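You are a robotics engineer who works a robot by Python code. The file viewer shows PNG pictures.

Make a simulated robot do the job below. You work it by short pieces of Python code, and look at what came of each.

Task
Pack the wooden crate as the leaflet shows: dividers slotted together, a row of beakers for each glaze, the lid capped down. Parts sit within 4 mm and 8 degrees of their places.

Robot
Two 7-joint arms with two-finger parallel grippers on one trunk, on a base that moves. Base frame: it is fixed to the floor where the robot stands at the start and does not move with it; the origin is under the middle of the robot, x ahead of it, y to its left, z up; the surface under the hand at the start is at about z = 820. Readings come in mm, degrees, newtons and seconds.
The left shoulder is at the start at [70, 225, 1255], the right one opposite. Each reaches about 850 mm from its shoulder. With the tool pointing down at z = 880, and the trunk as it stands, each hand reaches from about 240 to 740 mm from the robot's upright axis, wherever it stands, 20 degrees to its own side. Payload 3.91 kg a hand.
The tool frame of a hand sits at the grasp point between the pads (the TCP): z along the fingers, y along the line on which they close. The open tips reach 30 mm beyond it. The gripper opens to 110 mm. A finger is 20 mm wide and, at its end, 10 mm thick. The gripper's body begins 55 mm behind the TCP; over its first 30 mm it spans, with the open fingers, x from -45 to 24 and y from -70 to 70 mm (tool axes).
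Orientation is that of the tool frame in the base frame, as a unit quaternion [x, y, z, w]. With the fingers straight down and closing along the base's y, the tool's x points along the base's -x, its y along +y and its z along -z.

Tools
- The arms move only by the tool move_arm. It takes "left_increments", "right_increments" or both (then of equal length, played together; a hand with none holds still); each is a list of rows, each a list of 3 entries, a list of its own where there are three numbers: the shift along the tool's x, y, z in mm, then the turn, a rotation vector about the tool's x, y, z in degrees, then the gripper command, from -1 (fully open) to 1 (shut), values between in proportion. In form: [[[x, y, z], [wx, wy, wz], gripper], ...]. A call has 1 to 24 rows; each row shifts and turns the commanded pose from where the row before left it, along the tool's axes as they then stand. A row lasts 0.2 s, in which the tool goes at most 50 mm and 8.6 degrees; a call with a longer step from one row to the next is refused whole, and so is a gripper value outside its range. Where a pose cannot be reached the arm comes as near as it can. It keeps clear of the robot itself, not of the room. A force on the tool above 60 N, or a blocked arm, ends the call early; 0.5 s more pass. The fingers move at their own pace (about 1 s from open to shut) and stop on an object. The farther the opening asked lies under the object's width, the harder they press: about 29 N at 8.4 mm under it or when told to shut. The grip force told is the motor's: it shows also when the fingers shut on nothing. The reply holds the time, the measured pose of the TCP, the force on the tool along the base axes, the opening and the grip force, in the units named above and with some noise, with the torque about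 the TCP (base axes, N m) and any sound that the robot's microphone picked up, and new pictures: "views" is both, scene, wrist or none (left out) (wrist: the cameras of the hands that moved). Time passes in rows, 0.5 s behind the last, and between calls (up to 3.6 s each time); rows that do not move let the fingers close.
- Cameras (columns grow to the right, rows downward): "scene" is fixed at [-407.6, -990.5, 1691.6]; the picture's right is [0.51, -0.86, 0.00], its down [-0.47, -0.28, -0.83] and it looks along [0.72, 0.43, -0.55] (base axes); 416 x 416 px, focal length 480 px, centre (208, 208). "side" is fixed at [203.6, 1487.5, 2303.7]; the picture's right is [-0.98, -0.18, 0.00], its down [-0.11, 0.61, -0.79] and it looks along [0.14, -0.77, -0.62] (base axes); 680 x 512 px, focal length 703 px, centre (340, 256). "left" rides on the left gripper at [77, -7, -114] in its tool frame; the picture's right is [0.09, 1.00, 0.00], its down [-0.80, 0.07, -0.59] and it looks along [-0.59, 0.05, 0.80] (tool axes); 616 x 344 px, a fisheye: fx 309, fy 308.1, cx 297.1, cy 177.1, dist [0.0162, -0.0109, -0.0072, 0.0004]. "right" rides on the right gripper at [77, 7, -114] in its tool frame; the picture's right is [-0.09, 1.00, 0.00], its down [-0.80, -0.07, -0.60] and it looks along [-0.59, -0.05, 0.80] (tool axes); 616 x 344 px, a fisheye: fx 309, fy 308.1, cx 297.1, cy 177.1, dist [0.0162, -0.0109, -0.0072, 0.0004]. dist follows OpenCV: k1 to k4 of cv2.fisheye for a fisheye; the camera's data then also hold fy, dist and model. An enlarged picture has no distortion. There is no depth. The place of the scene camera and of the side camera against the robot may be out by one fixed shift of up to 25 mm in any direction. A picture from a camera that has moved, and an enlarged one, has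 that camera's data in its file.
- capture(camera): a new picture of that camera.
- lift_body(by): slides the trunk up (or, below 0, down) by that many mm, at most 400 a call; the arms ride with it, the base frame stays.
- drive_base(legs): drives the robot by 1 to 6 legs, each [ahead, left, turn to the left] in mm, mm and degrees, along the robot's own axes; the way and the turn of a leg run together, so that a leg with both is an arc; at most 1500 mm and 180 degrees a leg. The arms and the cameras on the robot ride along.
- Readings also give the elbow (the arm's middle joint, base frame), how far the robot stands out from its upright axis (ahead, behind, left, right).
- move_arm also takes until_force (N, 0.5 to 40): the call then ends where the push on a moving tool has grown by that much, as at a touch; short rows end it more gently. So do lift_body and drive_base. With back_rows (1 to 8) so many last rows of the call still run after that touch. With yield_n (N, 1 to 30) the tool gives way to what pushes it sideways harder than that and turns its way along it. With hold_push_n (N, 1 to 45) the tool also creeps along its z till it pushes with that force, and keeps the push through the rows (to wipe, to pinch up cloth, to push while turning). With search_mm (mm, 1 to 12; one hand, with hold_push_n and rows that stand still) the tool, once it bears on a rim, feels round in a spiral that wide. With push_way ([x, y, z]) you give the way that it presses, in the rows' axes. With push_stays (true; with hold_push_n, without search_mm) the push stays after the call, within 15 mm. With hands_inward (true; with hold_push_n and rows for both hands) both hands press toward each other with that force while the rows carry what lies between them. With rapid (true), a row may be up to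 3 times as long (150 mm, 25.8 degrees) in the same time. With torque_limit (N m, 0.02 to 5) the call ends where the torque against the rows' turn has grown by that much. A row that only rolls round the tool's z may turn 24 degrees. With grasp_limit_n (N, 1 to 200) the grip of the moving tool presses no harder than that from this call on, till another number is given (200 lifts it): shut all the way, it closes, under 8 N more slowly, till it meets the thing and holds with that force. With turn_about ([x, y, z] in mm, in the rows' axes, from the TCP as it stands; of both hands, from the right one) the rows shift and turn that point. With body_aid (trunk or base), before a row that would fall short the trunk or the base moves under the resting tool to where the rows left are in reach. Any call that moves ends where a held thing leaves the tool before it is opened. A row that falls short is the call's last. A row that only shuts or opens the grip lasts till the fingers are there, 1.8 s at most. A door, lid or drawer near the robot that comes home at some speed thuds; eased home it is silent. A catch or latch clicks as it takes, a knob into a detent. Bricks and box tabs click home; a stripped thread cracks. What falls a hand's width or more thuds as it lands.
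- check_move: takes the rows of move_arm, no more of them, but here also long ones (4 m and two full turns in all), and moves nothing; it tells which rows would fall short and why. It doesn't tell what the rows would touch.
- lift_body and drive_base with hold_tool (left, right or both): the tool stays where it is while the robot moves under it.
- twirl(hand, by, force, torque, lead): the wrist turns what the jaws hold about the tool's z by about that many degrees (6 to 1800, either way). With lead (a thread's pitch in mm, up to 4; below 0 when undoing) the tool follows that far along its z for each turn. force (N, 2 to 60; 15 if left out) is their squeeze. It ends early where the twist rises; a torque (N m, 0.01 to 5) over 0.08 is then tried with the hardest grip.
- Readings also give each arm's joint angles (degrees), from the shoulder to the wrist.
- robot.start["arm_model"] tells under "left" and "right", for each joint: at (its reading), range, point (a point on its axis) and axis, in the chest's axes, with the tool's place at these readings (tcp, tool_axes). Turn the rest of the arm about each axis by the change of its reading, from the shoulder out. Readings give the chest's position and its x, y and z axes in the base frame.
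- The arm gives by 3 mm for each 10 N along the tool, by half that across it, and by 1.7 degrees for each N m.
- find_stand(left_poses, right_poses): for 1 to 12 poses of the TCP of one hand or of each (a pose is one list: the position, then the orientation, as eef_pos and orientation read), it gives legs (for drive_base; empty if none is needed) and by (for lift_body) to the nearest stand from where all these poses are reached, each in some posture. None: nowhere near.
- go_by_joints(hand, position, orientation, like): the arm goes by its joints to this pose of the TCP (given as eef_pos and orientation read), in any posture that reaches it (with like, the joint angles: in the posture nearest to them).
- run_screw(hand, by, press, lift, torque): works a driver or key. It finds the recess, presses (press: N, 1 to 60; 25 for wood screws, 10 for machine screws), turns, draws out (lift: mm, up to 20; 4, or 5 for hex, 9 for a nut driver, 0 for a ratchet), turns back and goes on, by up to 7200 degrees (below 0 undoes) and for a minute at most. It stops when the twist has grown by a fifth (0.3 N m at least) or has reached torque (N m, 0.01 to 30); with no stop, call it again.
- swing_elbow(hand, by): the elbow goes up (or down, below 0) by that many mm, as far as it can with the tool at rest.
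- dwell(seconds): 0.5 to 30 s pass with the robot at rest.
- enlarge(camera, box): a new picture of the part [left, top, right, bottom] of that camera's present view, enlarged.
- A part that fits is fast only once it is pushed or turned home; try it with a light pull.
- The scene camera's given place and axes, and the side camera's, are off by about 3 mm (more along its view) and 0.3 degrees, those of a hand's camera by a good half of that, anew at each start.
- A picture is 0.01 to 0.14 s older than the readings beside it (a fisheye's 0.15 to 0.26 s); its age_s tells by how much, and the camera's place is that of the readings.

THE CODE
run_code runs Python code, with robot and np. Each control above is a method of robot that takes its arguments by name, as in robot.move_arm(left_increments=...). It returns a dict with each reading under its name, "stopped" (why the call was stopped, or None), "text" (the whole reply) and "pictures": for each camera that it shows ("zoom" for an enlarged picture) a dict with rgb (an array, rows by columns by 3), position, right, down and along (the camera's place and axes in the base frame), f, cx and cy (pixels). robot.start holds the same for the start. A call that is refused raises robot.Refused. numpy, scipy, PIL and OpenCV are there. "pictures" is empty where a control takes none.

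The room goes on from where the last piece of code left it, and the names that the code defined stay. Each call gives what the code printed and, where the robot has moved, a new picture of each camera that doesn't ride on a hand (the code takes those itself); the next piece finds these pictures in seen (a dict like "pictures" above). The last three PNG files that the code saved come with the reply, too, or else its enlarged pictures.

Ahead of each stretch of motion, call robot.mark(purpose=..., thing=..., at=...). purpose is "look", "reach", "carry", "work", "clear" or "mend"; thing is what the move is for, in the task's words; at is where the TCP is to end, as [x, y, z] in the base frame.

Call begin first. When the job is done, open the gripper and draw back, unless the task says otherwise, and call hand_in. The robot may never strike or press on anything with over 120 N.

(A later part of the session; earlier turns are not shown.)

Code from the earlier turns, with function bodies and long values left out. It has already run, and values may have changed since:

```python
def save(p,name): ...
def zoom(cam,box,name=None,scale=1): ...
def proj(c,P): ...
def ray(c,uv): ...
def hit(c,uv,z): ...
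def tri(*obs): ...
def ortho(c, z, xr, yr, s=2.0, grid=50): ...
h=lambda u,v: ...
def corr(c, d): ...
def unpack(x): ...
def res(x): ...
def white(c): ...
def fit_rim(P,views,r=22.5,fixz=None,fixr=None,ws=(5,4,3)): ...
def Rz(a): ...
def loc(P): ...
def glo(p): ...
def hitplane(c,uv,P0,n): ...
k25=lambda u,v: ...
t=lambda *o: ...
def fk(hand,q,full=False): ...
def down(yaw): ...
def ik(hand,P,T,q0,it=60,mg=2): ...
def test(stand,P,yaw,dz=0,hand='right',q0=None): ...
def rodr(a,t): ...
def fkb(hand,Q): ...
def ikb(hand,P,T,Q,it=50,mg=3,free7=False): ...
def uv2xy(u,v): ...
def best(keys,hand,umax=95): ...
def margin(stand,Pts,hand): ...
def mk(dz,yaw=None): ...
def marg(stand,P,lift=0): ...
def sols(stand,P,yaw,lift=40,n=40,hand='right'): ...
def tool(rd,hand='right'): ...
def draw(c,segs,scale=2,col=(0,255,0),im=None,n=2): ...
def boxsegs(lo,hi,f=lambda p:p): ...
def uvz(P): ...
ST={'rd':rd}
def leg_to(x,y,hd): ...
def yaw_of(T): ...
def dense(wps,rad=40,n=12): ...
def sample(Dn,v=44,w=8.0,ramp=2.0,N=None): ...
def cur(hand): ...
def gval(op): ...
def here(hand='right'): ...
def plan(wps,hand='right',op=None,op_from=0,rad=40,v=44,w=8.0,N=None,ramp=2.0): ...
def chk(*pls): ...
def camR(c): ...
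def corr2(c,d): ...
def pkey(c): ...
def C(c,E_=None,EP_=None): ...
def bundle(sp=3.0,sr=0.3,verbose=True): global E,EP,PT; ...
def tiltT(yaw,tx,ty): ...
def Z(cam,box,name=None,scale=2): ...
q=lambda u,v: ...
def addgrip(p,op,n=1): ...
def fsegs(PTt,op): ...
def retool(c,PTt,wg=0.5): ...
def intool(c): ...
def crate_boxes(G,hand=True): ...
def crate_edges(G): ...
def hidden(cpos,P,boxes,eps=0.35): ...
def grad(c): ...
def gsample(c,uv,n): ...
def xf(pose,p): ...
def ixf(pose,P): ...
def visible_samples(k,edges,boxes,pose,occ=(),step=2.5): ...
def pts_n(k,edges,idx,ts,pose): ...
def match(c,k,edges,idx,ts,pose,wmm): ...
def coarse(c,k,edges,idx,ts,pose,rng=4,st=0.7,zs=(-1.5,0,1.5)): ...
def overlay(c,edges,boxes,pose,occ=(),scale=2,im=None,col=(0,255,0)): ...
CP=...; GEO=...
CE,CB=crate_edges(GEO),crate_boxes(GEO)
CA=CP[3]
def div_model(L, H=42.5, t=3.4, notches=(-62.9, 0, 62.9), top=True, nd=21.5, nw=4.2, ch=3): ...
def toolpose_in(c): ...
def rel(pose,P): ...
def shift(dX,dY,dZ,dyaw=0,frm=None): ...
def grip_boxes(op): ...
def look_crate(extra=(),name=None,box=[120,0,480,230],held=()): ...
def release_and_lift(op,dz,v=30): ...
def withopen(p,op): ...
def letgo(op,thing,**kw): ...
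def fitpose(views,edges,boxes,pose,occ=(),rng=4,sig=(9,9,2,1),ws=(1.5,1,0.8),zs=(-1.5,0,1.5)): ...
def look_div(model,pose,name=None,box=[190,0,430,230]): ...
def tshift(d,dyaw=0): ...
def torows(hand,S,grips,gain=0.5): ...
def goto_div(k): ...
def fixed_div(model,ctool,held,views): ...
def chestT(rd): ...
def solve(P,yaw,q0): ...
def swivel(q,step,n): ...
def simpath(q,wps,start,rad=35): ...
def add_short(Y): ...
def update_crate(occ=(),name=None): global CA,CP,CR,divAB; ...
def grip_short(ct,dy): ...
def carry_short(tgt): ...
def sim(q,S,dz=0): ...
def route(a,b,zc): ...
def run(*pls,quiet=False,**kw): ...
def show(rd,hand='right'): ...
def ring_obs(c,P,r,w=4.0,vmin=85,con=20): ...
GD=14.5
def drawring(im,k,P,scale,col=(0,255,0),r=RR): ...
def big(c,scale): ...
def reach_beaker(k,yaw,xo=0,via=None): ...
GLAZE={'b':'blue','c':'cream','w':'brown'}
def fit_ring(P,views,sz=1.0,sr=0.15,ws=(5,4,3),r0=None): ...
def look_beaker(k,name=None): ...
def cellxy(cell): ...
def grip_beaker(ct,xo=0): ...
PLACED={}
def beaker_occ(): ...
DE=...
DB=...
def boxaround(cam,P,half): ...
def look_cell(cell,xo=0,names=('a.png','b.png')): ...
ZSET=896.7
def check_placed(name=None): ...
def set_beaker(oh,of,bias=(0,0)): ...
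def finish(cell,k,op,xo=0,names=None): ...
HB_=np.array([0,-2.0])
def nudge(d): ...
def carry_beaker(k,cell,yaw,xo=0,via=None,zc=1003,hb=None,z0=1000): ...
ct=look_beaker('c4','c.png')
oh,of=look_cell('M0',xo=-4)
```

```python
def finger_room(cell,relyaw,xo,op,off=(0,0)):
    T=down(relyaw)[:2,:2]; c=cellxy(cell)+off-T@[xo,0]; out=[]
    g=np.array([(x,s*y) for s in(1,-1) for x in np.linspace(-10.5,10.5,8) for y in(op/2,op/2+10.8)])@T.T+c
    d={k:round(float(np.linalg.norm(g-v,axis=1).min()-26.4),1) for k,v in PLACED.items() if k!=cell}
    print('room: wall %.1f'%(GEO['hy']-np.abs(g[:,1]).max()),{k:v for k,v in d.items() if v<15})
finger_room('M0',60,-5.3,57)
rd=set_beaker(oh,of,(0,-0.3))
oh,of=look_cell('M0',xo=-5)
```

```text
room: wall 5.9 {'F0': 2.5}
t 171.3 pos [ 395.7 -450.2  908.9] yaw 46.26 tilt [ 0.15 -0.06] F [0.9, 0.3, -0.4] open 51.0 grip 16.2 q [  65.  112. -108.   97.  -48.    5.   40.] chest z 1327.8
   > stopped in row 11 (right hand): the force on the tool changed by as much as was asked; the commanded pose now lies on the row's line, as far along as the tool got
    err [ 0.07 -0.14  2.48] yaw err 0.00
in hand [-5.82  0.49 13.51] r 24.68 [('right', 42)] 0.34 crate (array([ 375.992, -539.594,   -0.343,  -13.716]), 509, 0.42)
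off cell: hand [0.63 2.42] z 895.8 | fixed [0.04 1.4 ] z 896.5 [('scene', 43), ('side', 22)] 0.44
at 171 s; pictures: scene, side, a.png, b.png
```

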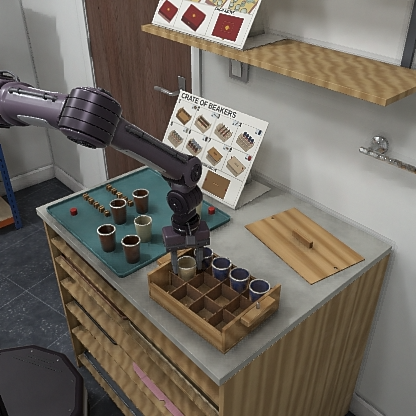

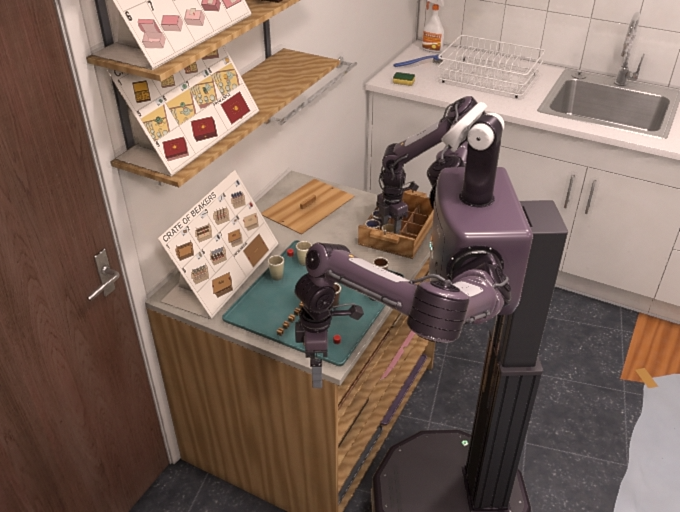

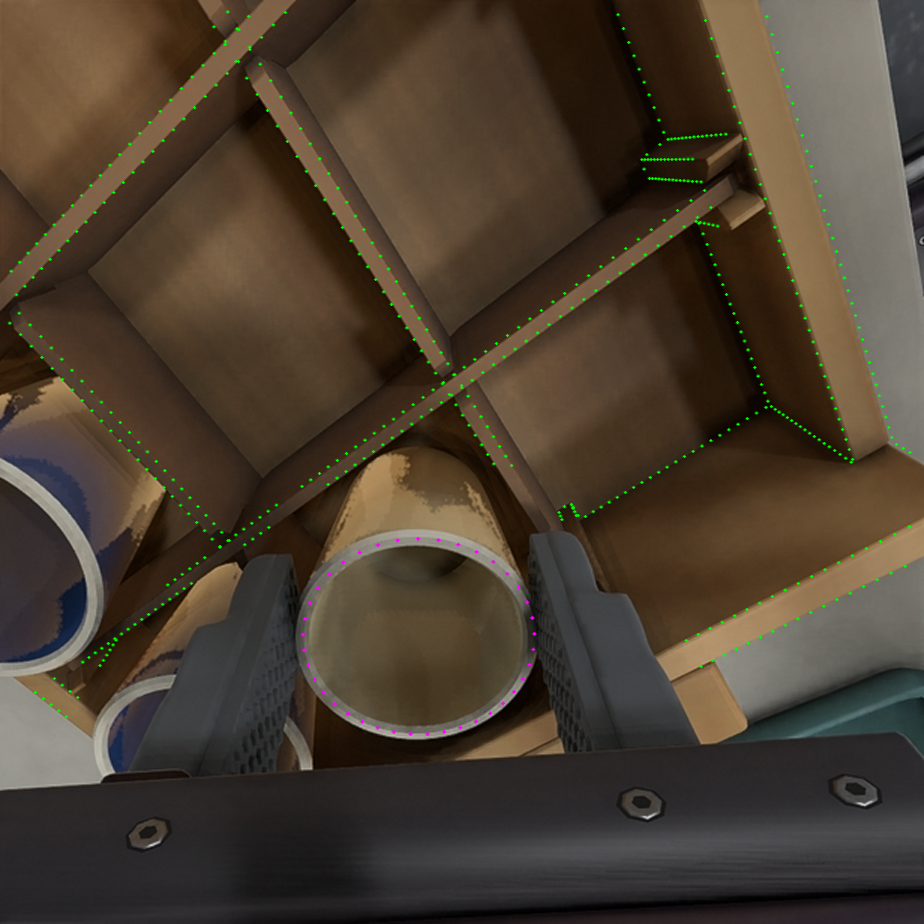

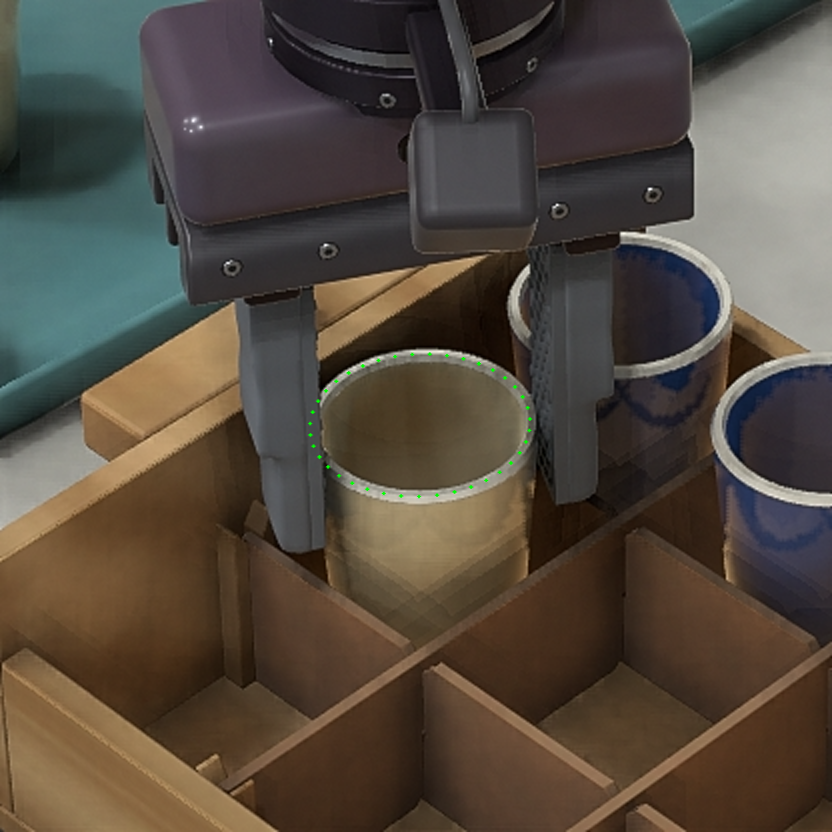

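```python
PLACED['M0']=cellxy('M0')+(oh+of)[:2]/2
finger_room('M0',60,-5.6,56,(oh+of)[:2]/2)
letgo(56,'cream beaker')
rd=reach_beaker('c1',CA+45)
update_crate(occ=beaker_occ()); check_placed('c.png')
ct=look_beaker('c1')
rd=grip_beaker(ct,xo=0.7)
rd=carry_beaker('c1','M1',CA+45)
oh,of=look_cell('M1'); finger_room('M1',45,0,58)
```

```text
room: wall 4.5 {'F0': 1.8}
t 172.5 pos [ 395.3 -450.   908.9] yaw 46.16 tilt [0. 0.] F [0.1, -0.3, 0.8] open 59.0 grip 0.0 q [  65.  112. -108.   97.  -48.    5.   40.] chest z 1327.8
14 rows; every row is in reach
sim end [ 72.  43. -90.  43. -73.  -0.  70.   0.] J5min -79.0 err 0.0
t 175.8 pos [ 742.3 -205.9  942.6] yaw 31.43 tilt [0. 0.] F [0.3, 0.2, 0.0] open 65.6 grip 0.0 q [ 75.  47. -87.  49. -77.  -2.  72.] chest z 1326.1
    err [3.35 3.02 2.6 ] yaw err 0.17
crate (array([ 376.849, -538.067,    0.015,  -13.735]), 2281, 0.42)
{'F0': [-1.0, 0.2, np.float64(896.8), 96], 'F1': [-0.2, -0.9, np.float64(896.6), 96], 'F2': [0.6, 0.2, np.float64(896.6), 96], 'F3': [1.1, -0.9, np.float64(896.6), 96], 'M0': [0.4, 1.3, np.float64(896.7), 91]}
ring [ 738.848 -211.233  892.94    24.47 ] [('right', 48)] 0.06 off from map [-0.1  -2.31 -0.72] in tool [ 5.77  -2.773 49.66 ]
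6 rows; every row is in reach
t 178.9 pos [ 736.9 -212.7  905.3] yaw 31.58 tilt [-0.08 -0.14] F [-0.1, -0.4, 0.3] open 51.1 grip 16.2 q [ 71.  46. -87.  46. -73.  -2.  70.] chest z 1326.1
    err [-2.52 -1.79 -2.14] yaw err 0.14
18 rows; every row is in reach
pin dist 66 sim end [  73.  112. -114.   84.  -52.   10.   45.    0.] J5min -84.0 err 0.0
t 183.5 pos [ 383.  -506.6  948.7] yaw 30.85 tilt [0.08 0.14] F [0.0, 0.1, -0.4] open 51.1 grip 15.9 q [  72.  117. -105.   89.  -59.    8.   44.] chest z 1325.6
    err [-0.84  2.86 -1.3 ] yaw err -0.41
in hand [-2.4   0.22 13.4 ] r 24.69 [('right', 42)] 0.45 crate (array([ 377.362, -538.059,   -0.444,  -13.822]), 790, 0.35)
off cell: hand [-0.17  3.05] z 935.7 | fixed [0.01 3.95] z 935.6 [('scene', 41), ('side', 21)] 0.38
room: wall 57.4 {'F1': 6.9, 'M0': 9.6}
at 184 s; pictures: scene, side, c.png, a.png, b.png
```

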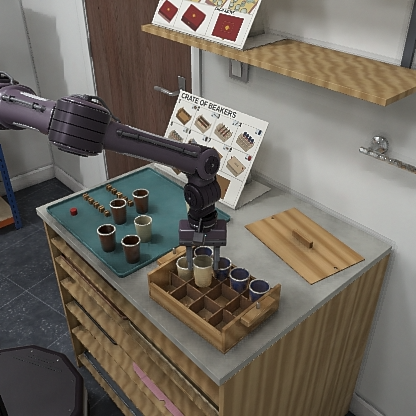

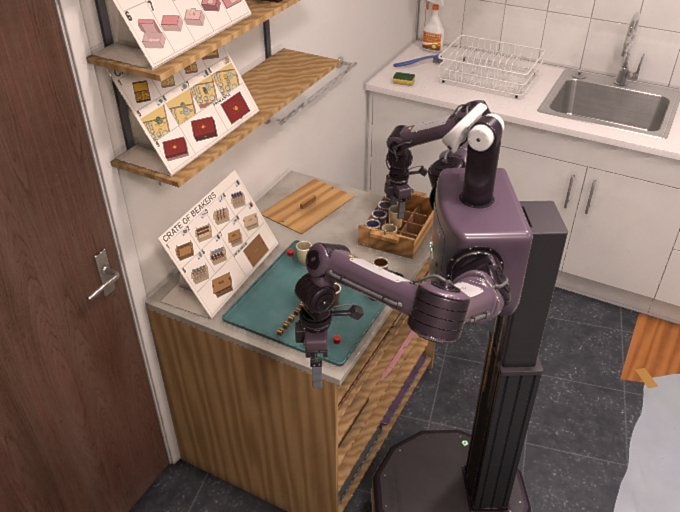

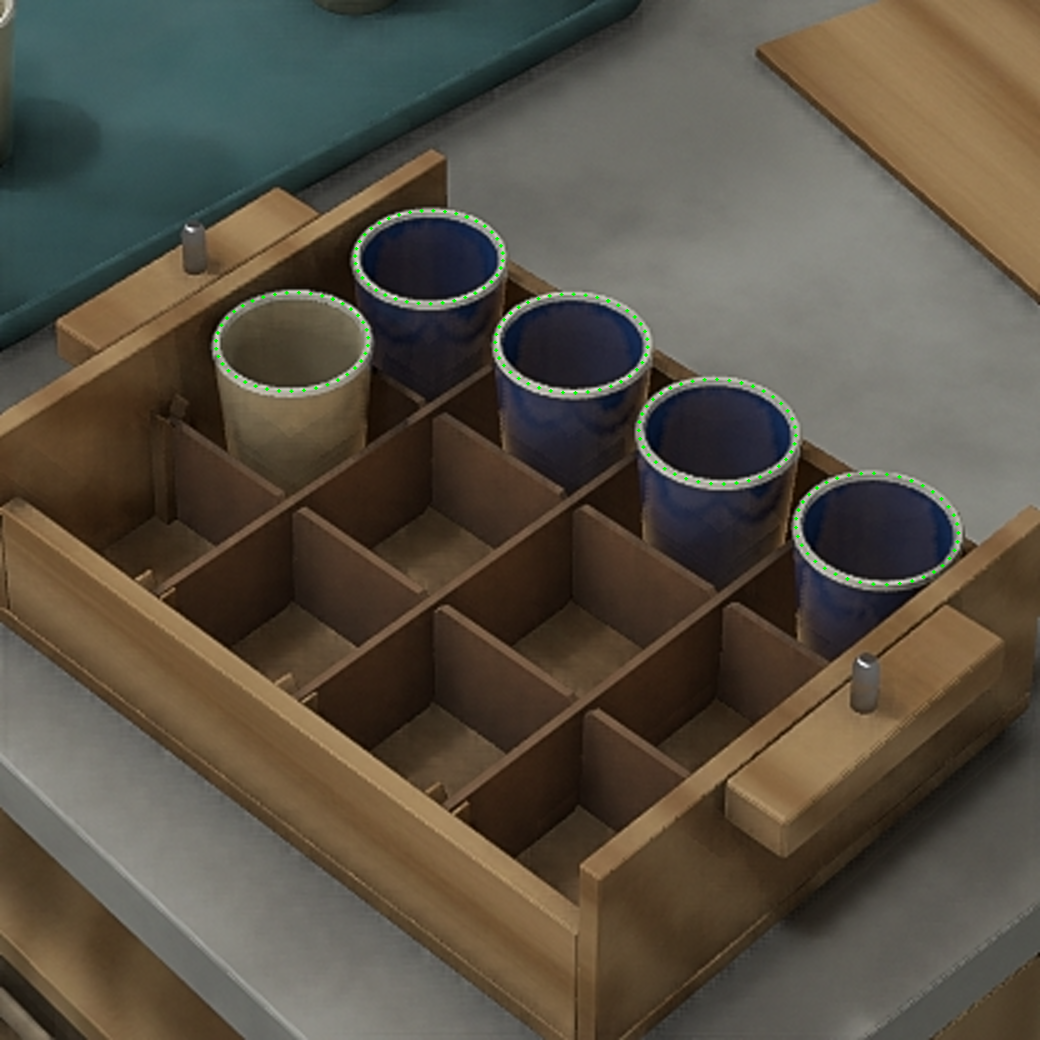

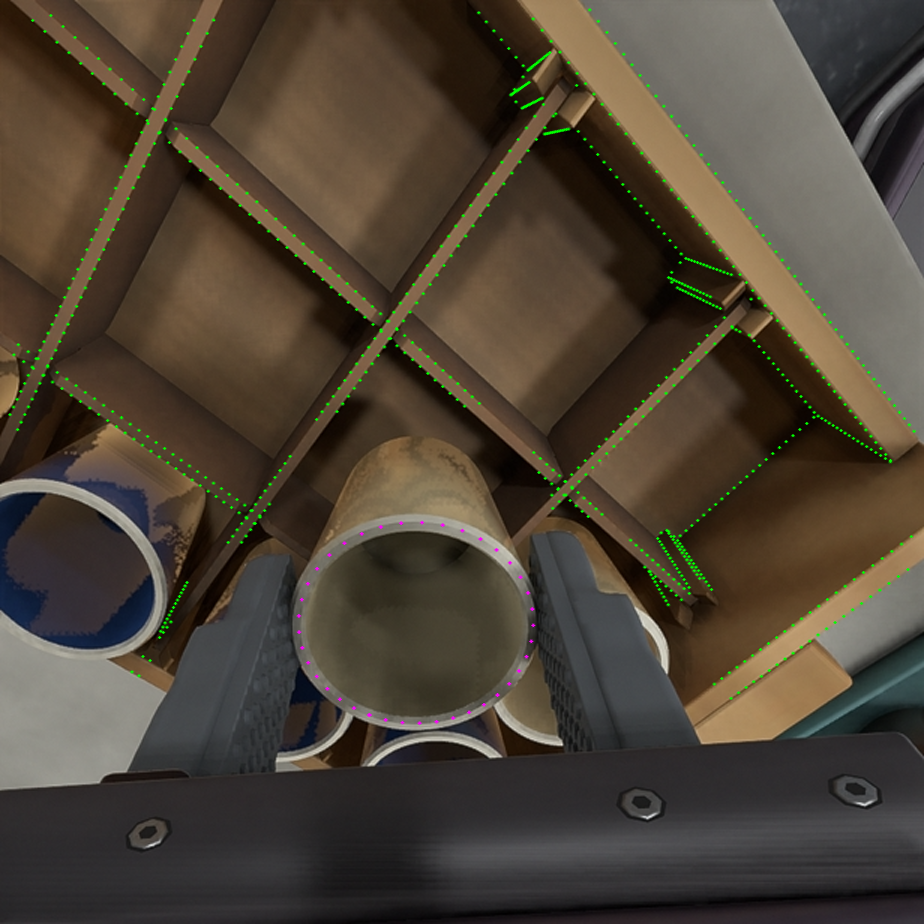

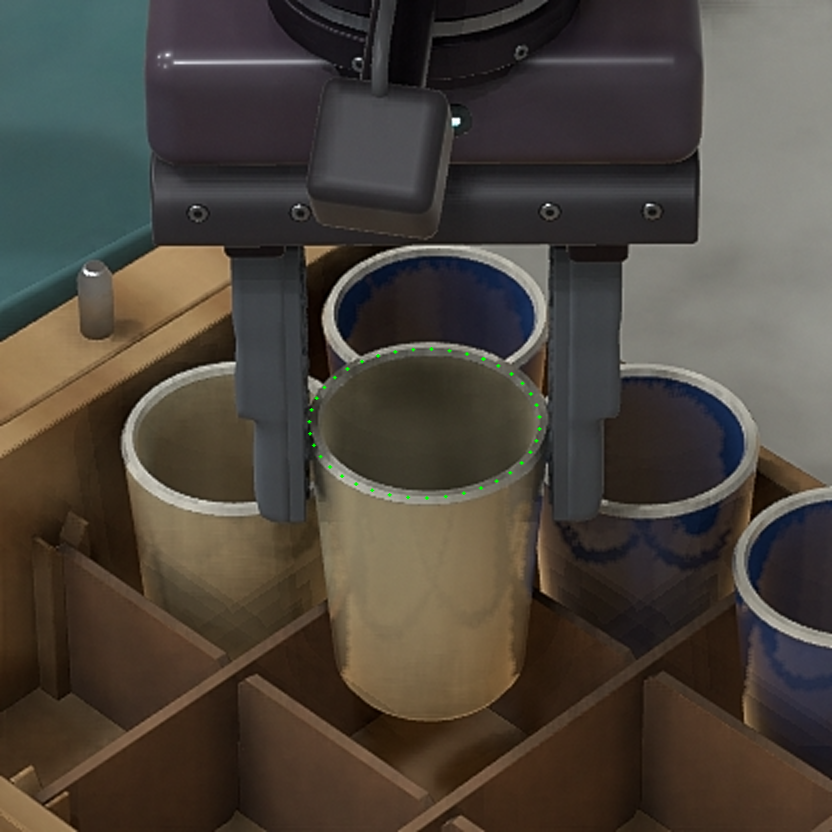

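```python
rd=set_beaker(oh,of,(0,0)); finish('M1','c1',58)
rd=reach_beaker('c2',CA+45)
update_crate(occ=beaker_occ()); check_placed()
ct=look_beaker('c2')
rd=grip_beaker(ct,xo=0.7)
rd=carry_beaker('c2','M2',CA+45)
oh,of=look_cell('M2'); finger_room('M2',45,0,58)
```

```text
t 186.2 pos [ 382.5 -512.8  909. ] yaw 30.85 tilt [0.08 0.14] F [-0.4, 1.1, -0.2] open 51.1 grip 16.5 q [  73.  112. -113.   84.  -51.   10.   45.] chest z 1325.6
   > stopped in row 10 (right hand): the force on the tool changed by as much as was asked; the commanded pose now lies on the row's line, as far along as the tool got
    err [ 0.2  -2.9   2.24] yaw err 0.00
in hand [-2.5   0.16 13.25] r 24.71 [('right', 48)] 0.42 crate (array([ 376.611, -539.502,   -0.357,  -13.821]), 583, 0.37)
off cell: hand [ 0.68 -1.18] z 896.1 | fixed [ 0.26 -1.9 ] z 896.2 [('scene', 46), ('side', 23)] 0.41
t 187.0 pos [ 382.1 -513.3  908.9] yaw 30.85 tilt [0.05 0.25] F [-0.2, 0.7, -0.1] open 58.2 grip 0.1 q [  73.  112. -114.   84.  -51.   10.   45.] chest z 1325.6
13 rows; every row is in reach
sim end [ 72.  64. -94.  63. -68.   2.  70.   0.] J5min -75.0 err 0.0
t 190.1 pos [ 667.  -300.1  941.7] yaw 31.32 tilt [-0.03  0.11] F [0.1, 0.2, 0.2] open 66.2 grip 0.0 q [ 75.  68. -92.  69. -73.   1.  71.] chest z 1325.6
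    err [0.32 0.35 1.7 ] yaw err 0.06
crate (array([ 376.82 , -538.138,    0.038,  -13.725]), 2280, 0.42)
{'F0': [-1.0, -0.1, np.float64(896.6), 89], 'F1': [-0.1, -0.9, np.float64(896.7), 96], 'F2': [0.6, 0.3, np.float64(896.6), 96], 'F3': [1.1, -0.8, np.float64(896.6), 96], 'M0': [0.4, 1.3, np.float64(896.7), 90], 'M1': [0.2, -1.5, np.float64(896.7), 96]}
ring [ 666.523 -301.852  893.129   24.498] [('right', 48)] 0.08 off from map [-0.16 -1.4  -0.54] in tool [ 1.335 -1.562 47.382]
6 rows; every row is in reach
t 192.7 pos [ 667.2 -300.1  907.7] yaw 31.32 tilt [-0.11 -0.03] F [-0.5, -0.6, 1.1] open 51.0 grip 16.5 q [ 71.  66. -93.  65. -68.   1.  70.] chest z 1325.6
    err [-0.07  1.66 -1.12] yaw err 0.00
17 rows; every row is in reach
pin dist 98 sim end [  79.  108. -120.   68.  -53.   17.   35.    0.] J5min -81.0 err 0.0
t 196.5 pos [ 366.4 -573.   948.3] yaw 31.32 tilt [-0.08 -0.14] F [0.2, 0.3, -1.1] open 51.0 grip 15.9 q [  71.  113. -108.   73.  -58.   16.   34.] chest z 1324.1
    err [-2.48 -2.37 -1.7 ] yaw err 0.05
in hand [ 0.23  0.73 13.84] r 24.64 [('right', 41)] 0.36 crate (array([ 375.794, -539.863,   -1.56 ,  -13.894]), 899, 0.47)
off cell: hand [-1.19 -3.95] z 936.2 | fixed [-1.98 -4.29] z 934.3 [('scene', 39), ('side', 21)] 0.4
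room: wall 57.4 {'F2': 8.3, 'M1': 7.0}
at 197 s; pictures: scene, side, a.png, b.png
```

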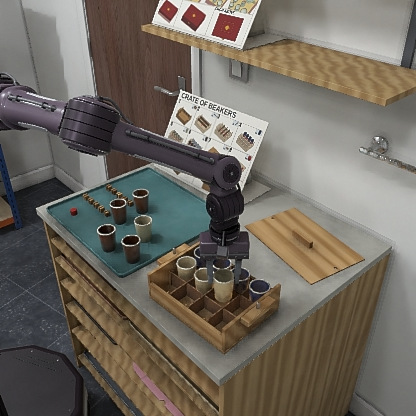

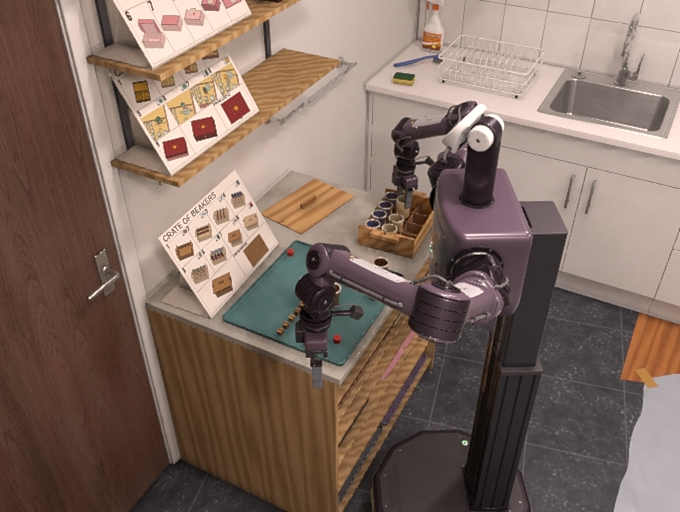

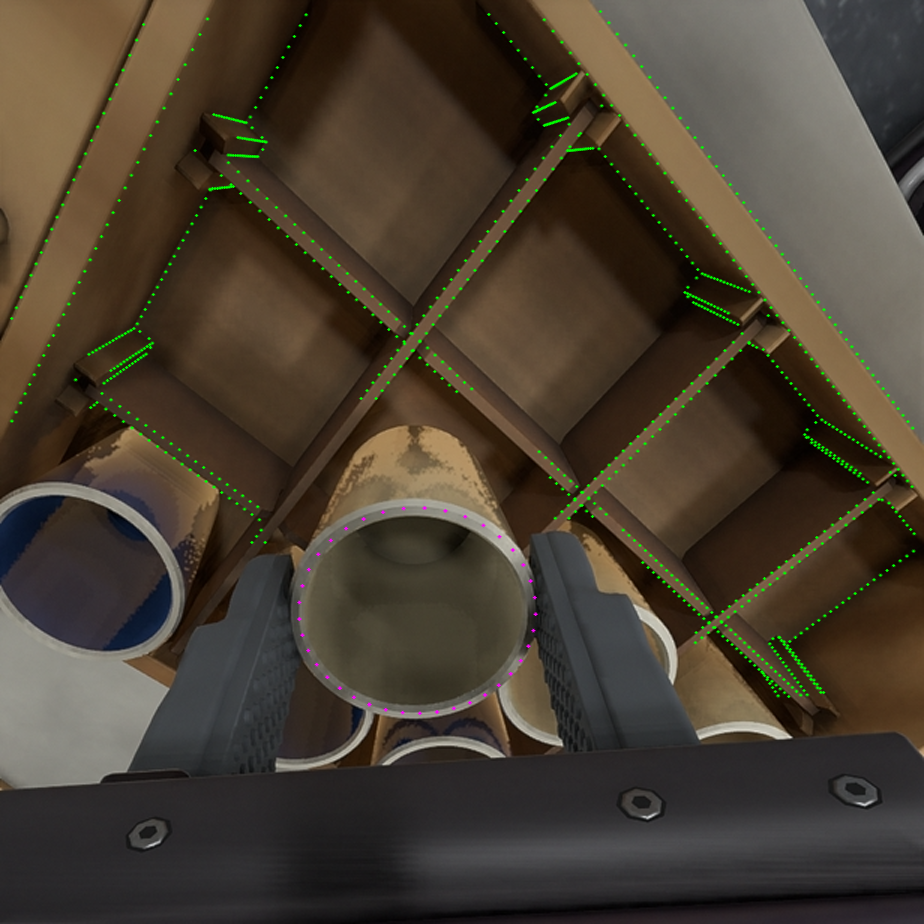

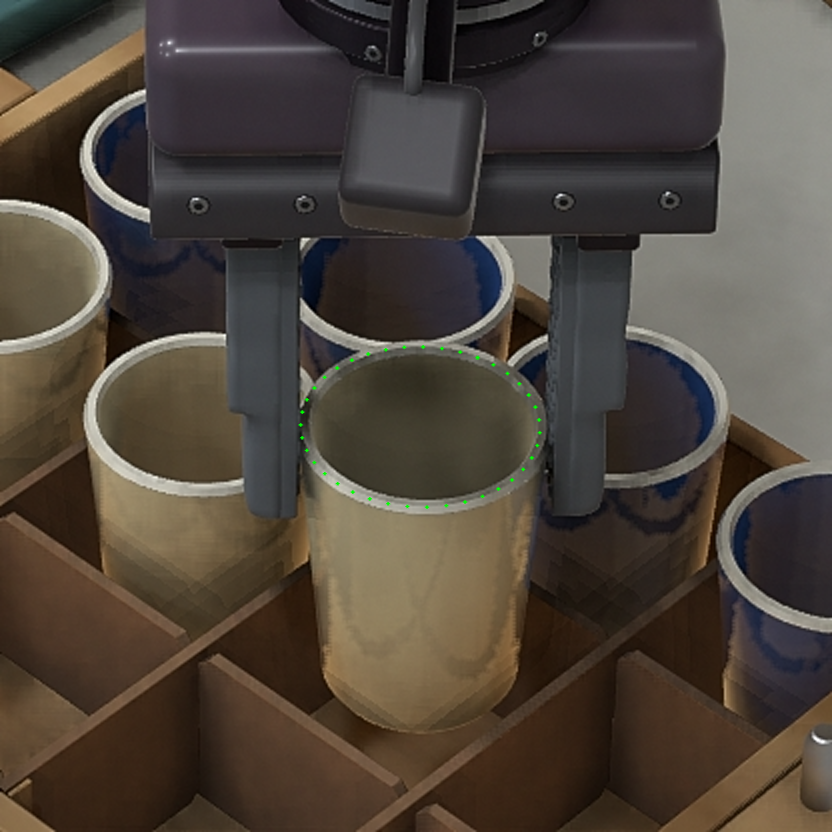

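```python
def set_beaker(oh,of,bias=(0,0),gain=0.75):
    o=.6*oh+.4*of; d=-gain*o[:2]+bias; dz=ZSET-o[2]-3.5
    assert np.linalg.norm(oh-of)<3.5 and np.abs(o[:2]).max()<7
    rd=run(plan([shift(d[0],d[1],-8),shift(d[0],d[1],dz)],v=5,rad=6,ramp=1),until_force=3); return rd
rd=set_beaker(oh,of); finish('M2','c2',58)
finger_room('M3',122,4.5,57.5)
rd=reach_beaker('c3',CA+122,xo=5)
update_crate(occ=beaker_occ()); check_placed()
ct=look_beaker('c3')
rd=grip_beaker(ct,xo=5.2)
rd=carry_beaker('c3','M3',CA+122,xo=4.7,hb=np.array([0,1.0]),via=glo([62,120,0])[:2],zc=1005)
oh,of=look_cell('M3',xo=4.5)
```

```text
t 199.2 pos [ 369.8 -569.4  910.8] yaw 31.32 tilt [-0.22 -0.06] F [-1.1, 0.2, -0.3] open 51.0 grip 15.9 q [  73.  108. -116.   70.  -50.   18.   38.] chest z 1324.1
   > stopped in row 10 (right hand): the force on the tool changed by as much as was asked; the commanded pose now lies on the row's line, as far along as the tool got
    err [1.58 0.89 4.74] yaw err 0.00
in hand [ 0.35  0.3  14.23] r 24.59 [('right', 48)] 0.41 crate (array([ 376.486, -539.02 ,    0.774,  -13.782]), 658, 0.35)
off cell: hand [ 0.69 -0.15] z 895.9 | fixed [-0.01  0.  ] z 896.2 [('scene', 43), ('side', 23)] 0.42
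t 200.0 pos [ 369.7 -569.6  909.7] yaw 31.32 tilt [0.27 0.31] F [0.2, 0.1, -0.5] open 58.0 grip 0.1 q [  73.  108. -117.   70.  -50.   19.   38.] chest z 1324.1
room: wall 4.0 {'F3': 5.8, 'M2': 12.0}
14 rows; every row is in reach
sim end [ 64.  87. -95. 112. -62. -12.  15.   0.] J5min -70.0 err 0.0
t 203.3 pos [ 494.5 -226.   939.8] yaw 107.98 tilt [ 0.08 -0.48] F [0.2, -0.4, 0.0] open 66.0 grip 0.0 q [ 64.  91. -90. 117. -67. -11.  18.] chest z 1324.7
    err [-3.04 -1.54 -0.2 ] yaw err -0.30
crate (array([ 376.797, -538.158,    0.049,  -13.713]), 2095, 0.41)
{'F0': [-1.1, 0.1, np.float64(896.8), 89], 'F1': [-0.1, -1.0, np.float64(896.6), 96], 'F2': [0.7, -0.0, np.float64(896.4), 96], 'F3': [1.0, -1.1, np.float64(896.5), 95], 'M0': [0.4, 1.3, np.float64(896.6), 91], 'M1': [0.1, -1.6, np.float64(896.6), 96], 'M2': [0.5, -0.3, np.float64(896.4), 96]}
ring [ 497.585 -231.143  892.724   24.439] [('right', 47)] 0.06 off from map [-1.52 -1.93 -0.94] in tool [ 5.44  -0.812 46.647]
6 rows; every row is in reach
t 205.8 pos [ 496.7 -223.1  907.6] yaw 108.39 tilt [-0.07 -0.09] F [-0.1, 0.1, -0.4] open 50.5 grip 16.6 q [ 61.  88. -92. 113. -61. -13.  16.] chest z 1324.7
    err [ 1.35  2.88 -0.05] yaw err 0.41
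18 rows; every row is in reach
pin dist 57 sim end [  66.  100. -122.   54.  -42.   33.  -39.    0.] J5min -76.0 err 0.0
t 209.7 pos [ 354.5 -625.8  947.5] yaw 108.39 tilt [-0.07 -0.09] F [0.1, -0.5, -1.0] open 50.5 grip 16.1 q [  65.  106. -110.   58.  -53.   28.  -47.] chest z 1324.1
    err [ 1.31 -1.42 -2.5 ] yaw err 0.10
in hand [ 7.83  0.47 13.09] r 24.74 [('right', 36)] 0.24 crate (array([ 377.019, -540.895,   -4.508,  -13.698]), 318, 0.52)
off cell: hand [ 2.08 -0.11] z 938.6 | fixed [ 0.9  -0.58] z 933.2 [('scene', 24), ('side', 20)] 0.36
at 210 s; pictures: scene, side, a.png, b.png
```

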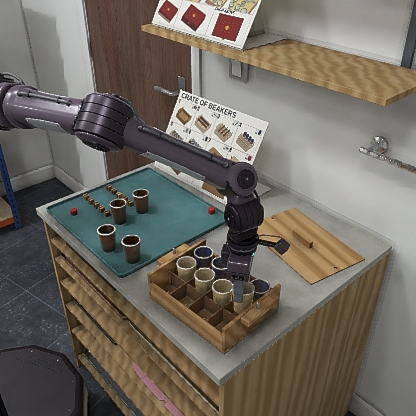

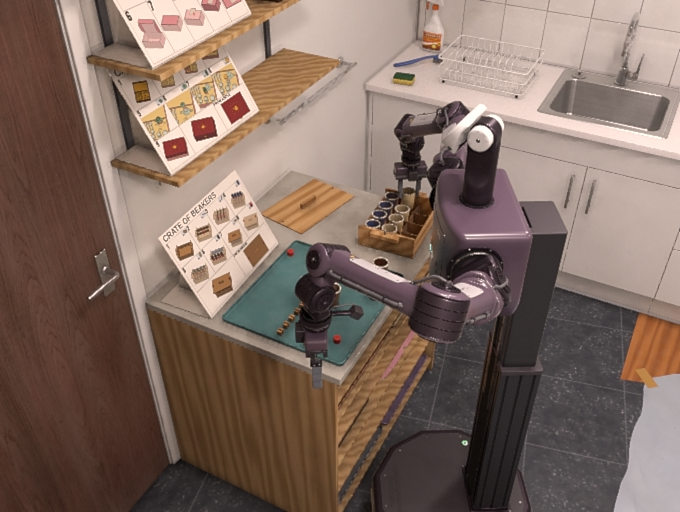

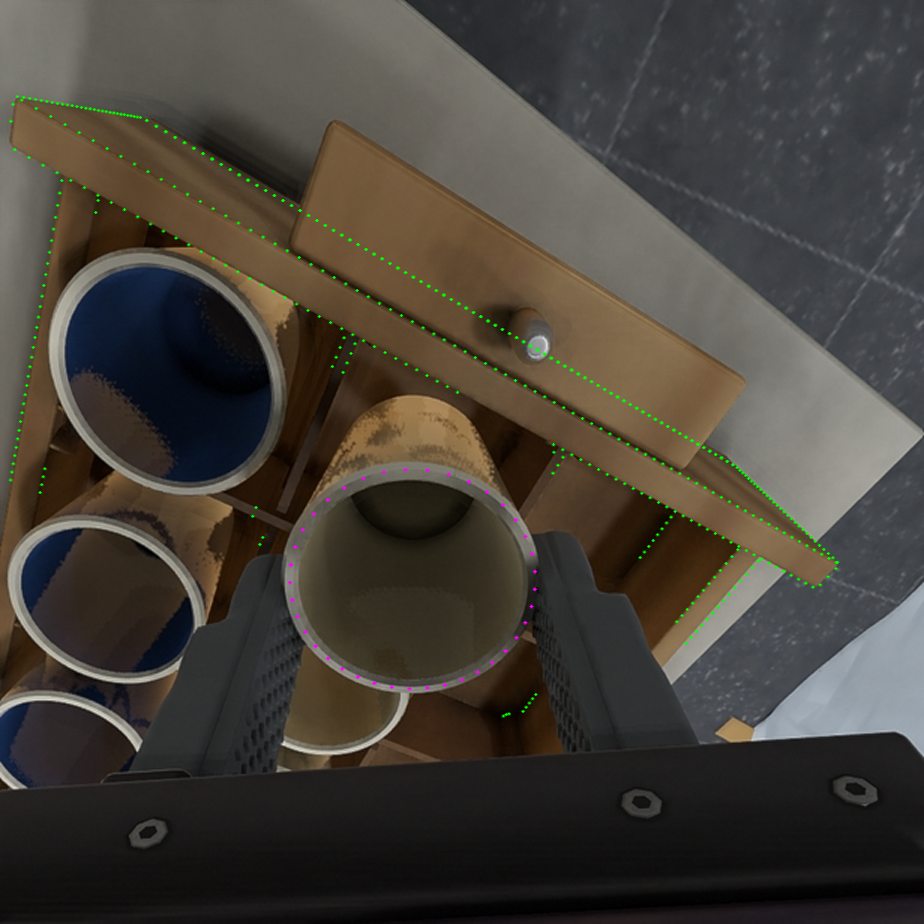

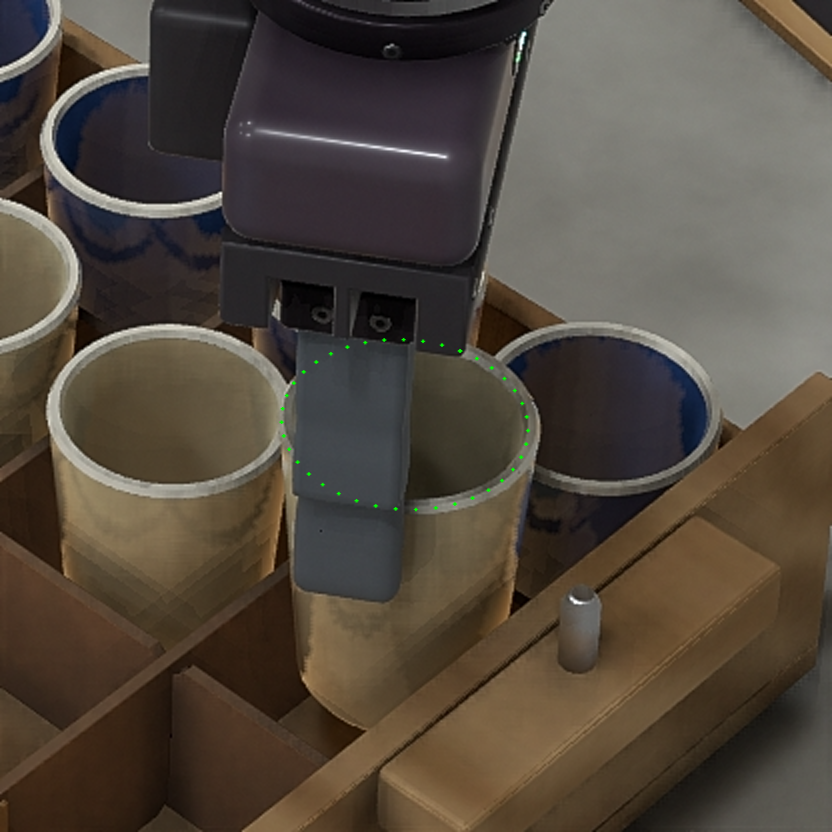

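```python
def refresh_placed(name=None):
    out=check_placed(name)
    for c_,v in out.items():
        if v[3]>=60: PLACED[c_]=cellxy(c_)+np.array(v[:2])
PLACED.update({k:cellxy(k)+np.array(v) for k,v in {'F0':(-1.1,.2),'F1':(-.2,-.9),'F2':(.6,.2),'F3':(1.1,-.9),'M0':(.4,1.3),'M1':(.2,-1.5),'M2':(.5,-.3)}.items()})
def look_rings(cell,xo):
    v=Z('right',[120,0,500,220]); P_,T_=toolpose_in(v); k=C(v)
    x,n,e=fit_ring(P_+T_@[xo,0,GD],[k],ws=(5,4,3),sr=0.3,sz=0.5); offs=[]
    for c_,xy in PLACED.items():
        if c_==cell: continue
        g=glo([*xy,ZSET]); d=T_.T@(g-P_)
        if d[0]<-45 or abs(d[1])>110 or np.hypot(*d[:2])>130: continue
        y,n2,e2=fit_ring(g,[k],ws=(4,3,3),sz=1.5)
        if n2 and n2[0][1]>=22 and e2<0.25: offs.append(y[:3]-g); print('   ref',c_,(y[:3]-g).round(2),n2[0][1],round(e2,2))
    if not offs: return None
    o=rel(CP,x[:3]-np.mean(offs,0))-np.r_[cellxy(cell),0]; print('by rims',o.round(2)); return o
orr=look_rings('M3',7.5); finger_room('M3',122,7.6,57.5)
```

```text
ref F2 [ 0.13 -3.38 -3.91] 45 0.1
   ref F3 [ 0.05 -3.13 -3.65] 42 0.1
by rims [  2.07   1.04 936.71]
room: wall 6.6 {'F3': 8.4, 'M2': 8.7}
at 210 s; pictures: 349_zoom.png
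```

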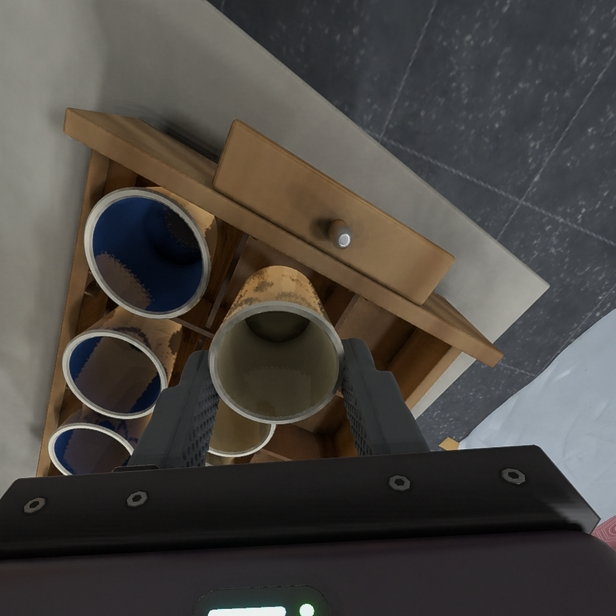

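```python
def look_cell(cell,xo=0,names=('a.png','b.png')):
    v=Z('right',[150,0,470,200]); P_,T_=toolpose_in(v); op=ST['rd']['right_opening']
    x,n,e=fit_ring(P_+T_@[xo,0,GD],[C(v)],ws=(5,4,3)); ct=T_.T@(x[:3]-P_)
    oc=[((P_,T_),grip_boxes(op)+[(ct+[-27,-27,-2],ct+[27,27,73])])]+beaker_occ()
    r_=fitpose([v],CE+DE,CB+DB+HANDLES,CP,oc,sig=(2,2,1,.15),rng=4,zs=(-3,-1.5,0,1.5,3)); bh=rel(r_[0],x[:3])
    print('in hand',ct.round(2),'r %.2f'%x[3],n,round(e,2),'crate',r_)
    orr=look_rings(cell,ct[0]); oh=bh-np.r_[cellxy(cell),0]
    if orr is not None: oh=(oh+orr)/2
    g=glo(oh+np.r_[cellxy(cell),0]); a=Z('scene',boxaround('scene',g,36)); b=Z('side',boxaround('side',g,42))
    xf_,nf,ef=fit_ring(g,[C(a),C(b)],ws=(4,3,3),sz=1); bf=rel(CP,xf_[:3])
    print('off cell: hand',oh.round(2),'| fixed',(bf[:2]-cellxy(cell)).round(2),'z %.1f'%bf[2],nf,round(ef,2))
    if names:
        save(drawring(overlay(v,CE+DE,CB+DB+HANDLES,r_[0],oc,1.5),C(v),x[:3],1.5,(255,0,255)),names[0]); save(drawring(big(a,2),C(a),xf_[:3],2),names[1])
    return oh,bf-np.r_[cellxy(cell),0]
HANDLES=[(np.array([-46,132.3,884.]),np.array([46,153.5,900.5])),(np.array([-46,-153.5,884.]),np.array([46,-132.3,900.5]))]
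o=np.array([2.0,0.3,937.3]); rd=set_beaker(o,o)
oh,of=look_cell('M3',7.5)
```

```text
t 212.2 pos [ 353.  -624.8  909.6] yaw 108.39 tilt [ 0. -0.] F [0.2, 0.8, 0.6] open 50.5 grip 16.1 q [  67.  102. -121.   56.  -43.   31.  -40.] chest z 1324.0
   > stopped in row 10 (right hand): the force on the tool changed by as much as was asked; the commanded pose now lies on the row's line, as far along as the tool got
    err [0.01 0.86 6.2 ] yaw err -0.00
in hand [ 6.53  0.27 14.46] r 24.58 [('right', 35)] 0.14 crate (array([ 376.64 , -539.22 ,   -0.535,  -13.684]), 244, 0.42)
   ref F2 [ 0.91 -0.31 -0.92] 48 0.12
   ref F3 [ 0.5  -1.02 -0.54] 43 0.09
by rims [  0.43  -0.05 896.06]
off cell: hand [  0.69   0.17 895.97] | fixed [ 0.03 -0.2 ] z 896.4 [('scene', 25), ('side', 24)] 0.3
at 212 s; pictures: scene, side, a.png, b.png
```

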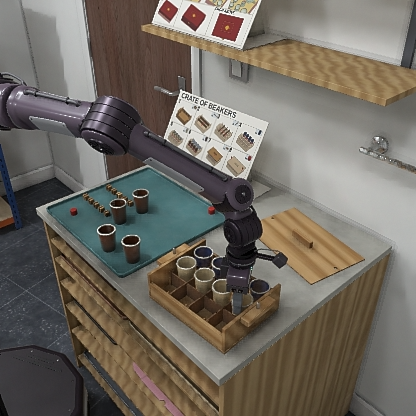

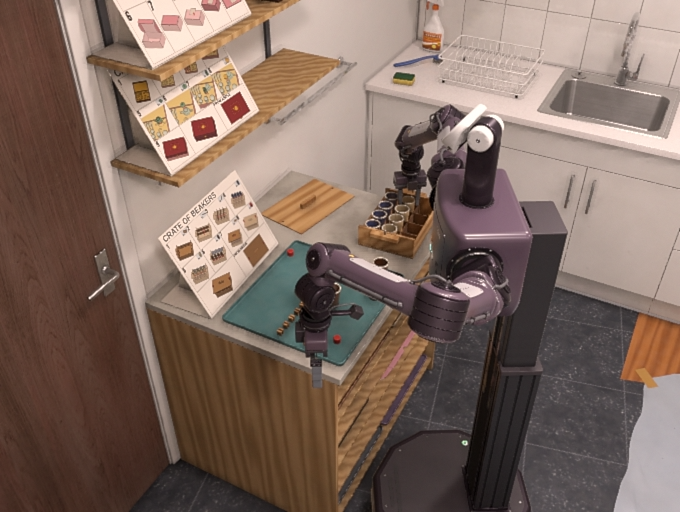

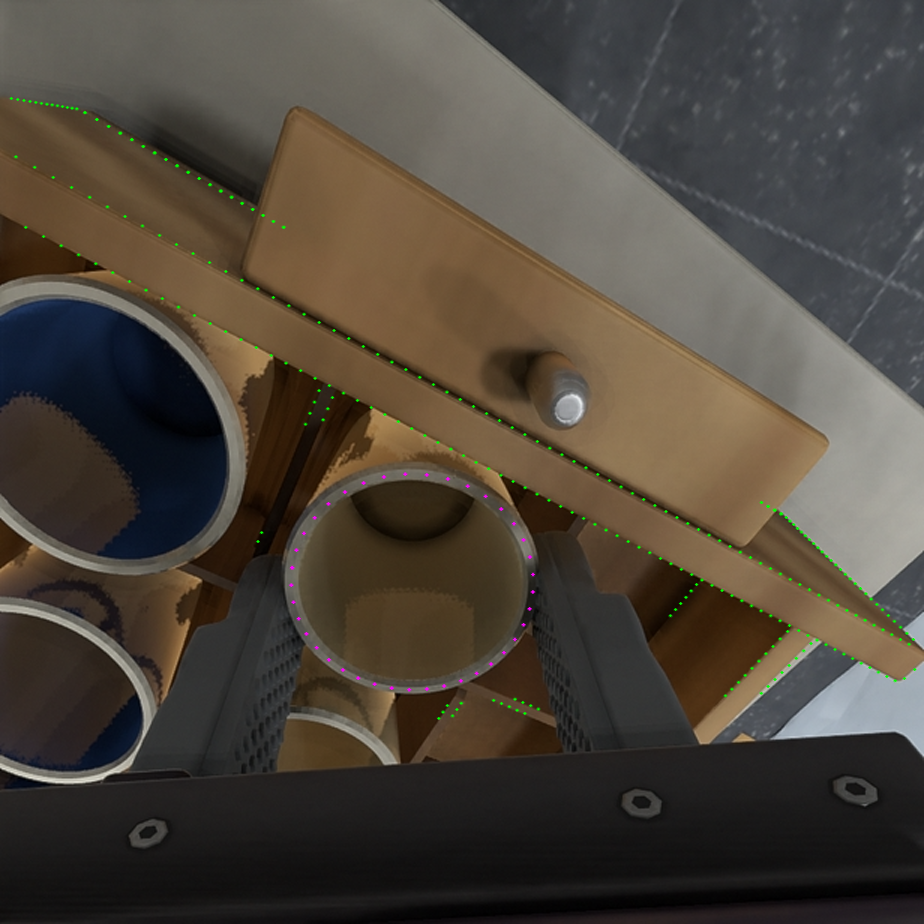

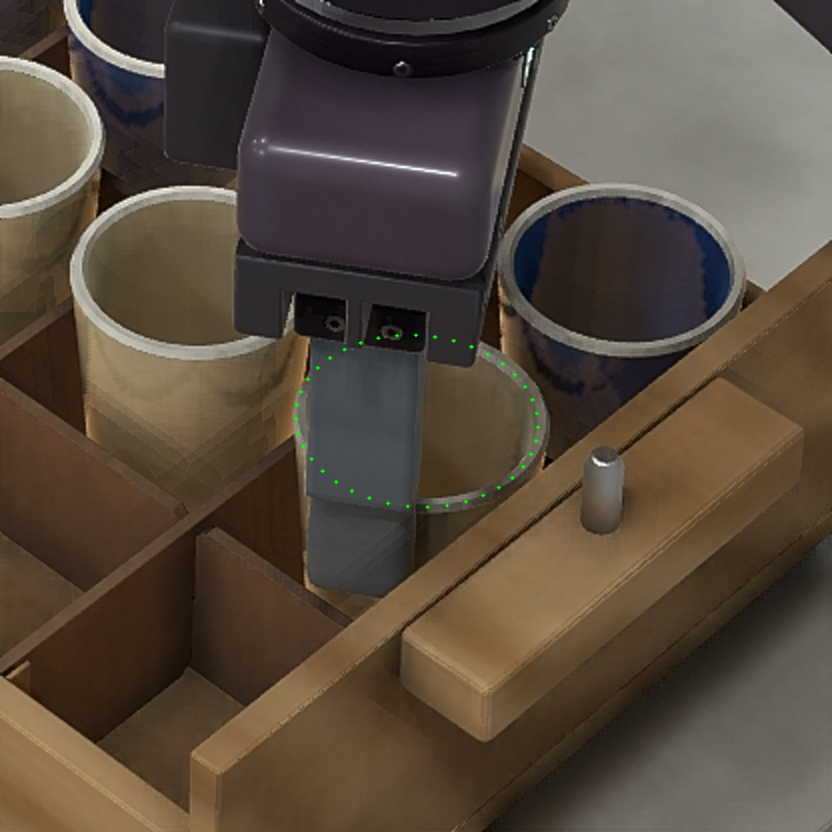

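```python
PLACED['M3']=cellxy('M3')+(oh+of)[:2]/2
letgo(57.5,'cream beaker')
finger_room('N3',122,4.5,57.5)
rd=reach_beaker('w4',CA+122,xo=4.5)
update_crate(occ=beaker_occ()); refresh_placed('c.png')
ct=look_beaker('w4')
rd=grip_beaker(ct,xo=4.5)
rd=carry_beaker('w4','N3',CA+122,xo=4.7,hb=np.array([0,1.0]),zc=1003)
oh,of=look_cell('N3',xo=4.5)
```

```text
t 213.0 pos [ 353.4 -624.7  909.4] yaw 108.39 tilt [-0.09  0.07] F [0.3, 0.6, 0.7] open 57.8 grip 0.1 q [  67.  102. -121.   56.  -43.   31.  -40.] chest z 1324.0
room: wall 4.0 {'M3': 4.5}
13 rows; every row is in reach
sim end [  68.  104. -109.  125.  -53.  -17.    7.    0.] J5min -64.0 err 0.0
t 216.8 pos [ 403.6 -255.2  941.2] yaw 108.23 tilt [-0.16 -0.03] F [0.5, -0.5, 0.0] open 65.7 grip 0.1 q [  68.  110. -102.  129.  -60.  -14.    9.] chest z 1323.9
    err [-0.25 -0.89  1.2 ] yaw err -0.06
crate (array([ 376.813, -538.111,   -0.064,  -13.722]), 1888, 0.38)
{'F0': [-1.2, -0.5, np.float64(896.7), 44], 'F1': [-0.0, -1.2, np.float64(896.7), 48], 'F2': [0.9, 0.2, np.float64(896.7), 48], 'F3': [1.4, -0.9, np.float64(896.7), 63], 'M0': [0.1, 0.9, np.float64(896.7), 48], 'M1': [0.1, -1.7, np.float64(896.4), 72], 'M2': [0.5, -0.3, np.float64(896.5), 94], 'M3': [0.2, 0.1, np.float64(896.6), 96]}
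ring [ 406.571 -259.908  893.604   24.569] [('right', 46)] 0.07 off from map [ 1.31 -1.33 -0.06] in tool [ 4.774 -0.676 48.1  ]
6 rows; every row is in reach
t 219.4 pos [ 405.2 -254.3  907.4] yaw 108.39 tilt [ 0.09 -0.07] F [0.0, -0.2, 0.1] open 51.2 grip 16.8 q [  66.  105. -106.  125.  -52.  -17.    7.] chest z 1323.9
    err [ 0.87  0.95 -0.2 ] yaw err 0.16
16 rows; every row is in reach
pin dist 49 sim end [  75.  112. -125.   64.  -46.   25.  -47.    0.] J5min -70.0 err 0.0
t 222.9 pos [ 288.8 -609.9  948.4] yaw 107.82 tilt [0.16 0.03] F [0.1, -0.3, -0.9] open 51.2 grip 16.2 q [  70.  118. -114.   68.  -53.   23.  -50.] chest z 1322.7
    err [-3.29 -0.49 -1.6 ] yaw err -0.46
in hand [ 5.76  0.53 13.04] r 24.74 [('right', 41)] 0.18 crate (array([ 378.055, -540.762,   -4.304,  -13.998]), 212, 0.46)
   ref M2 [ 1.   -3.31 -3.12] 48 0.11
   ref M3 [ 0.53 -3.12 -2.88] 45 0.09
by rims [ -4.26   1.3  937.85]
off cell: hand [ -4.05   0.51 939.1 ] | fixed [-6.53 -3.06] z 939.4 [('scene', 28)] 0.3
at 223 s; pictures: scene, side, c.png, a.png, b.png
```

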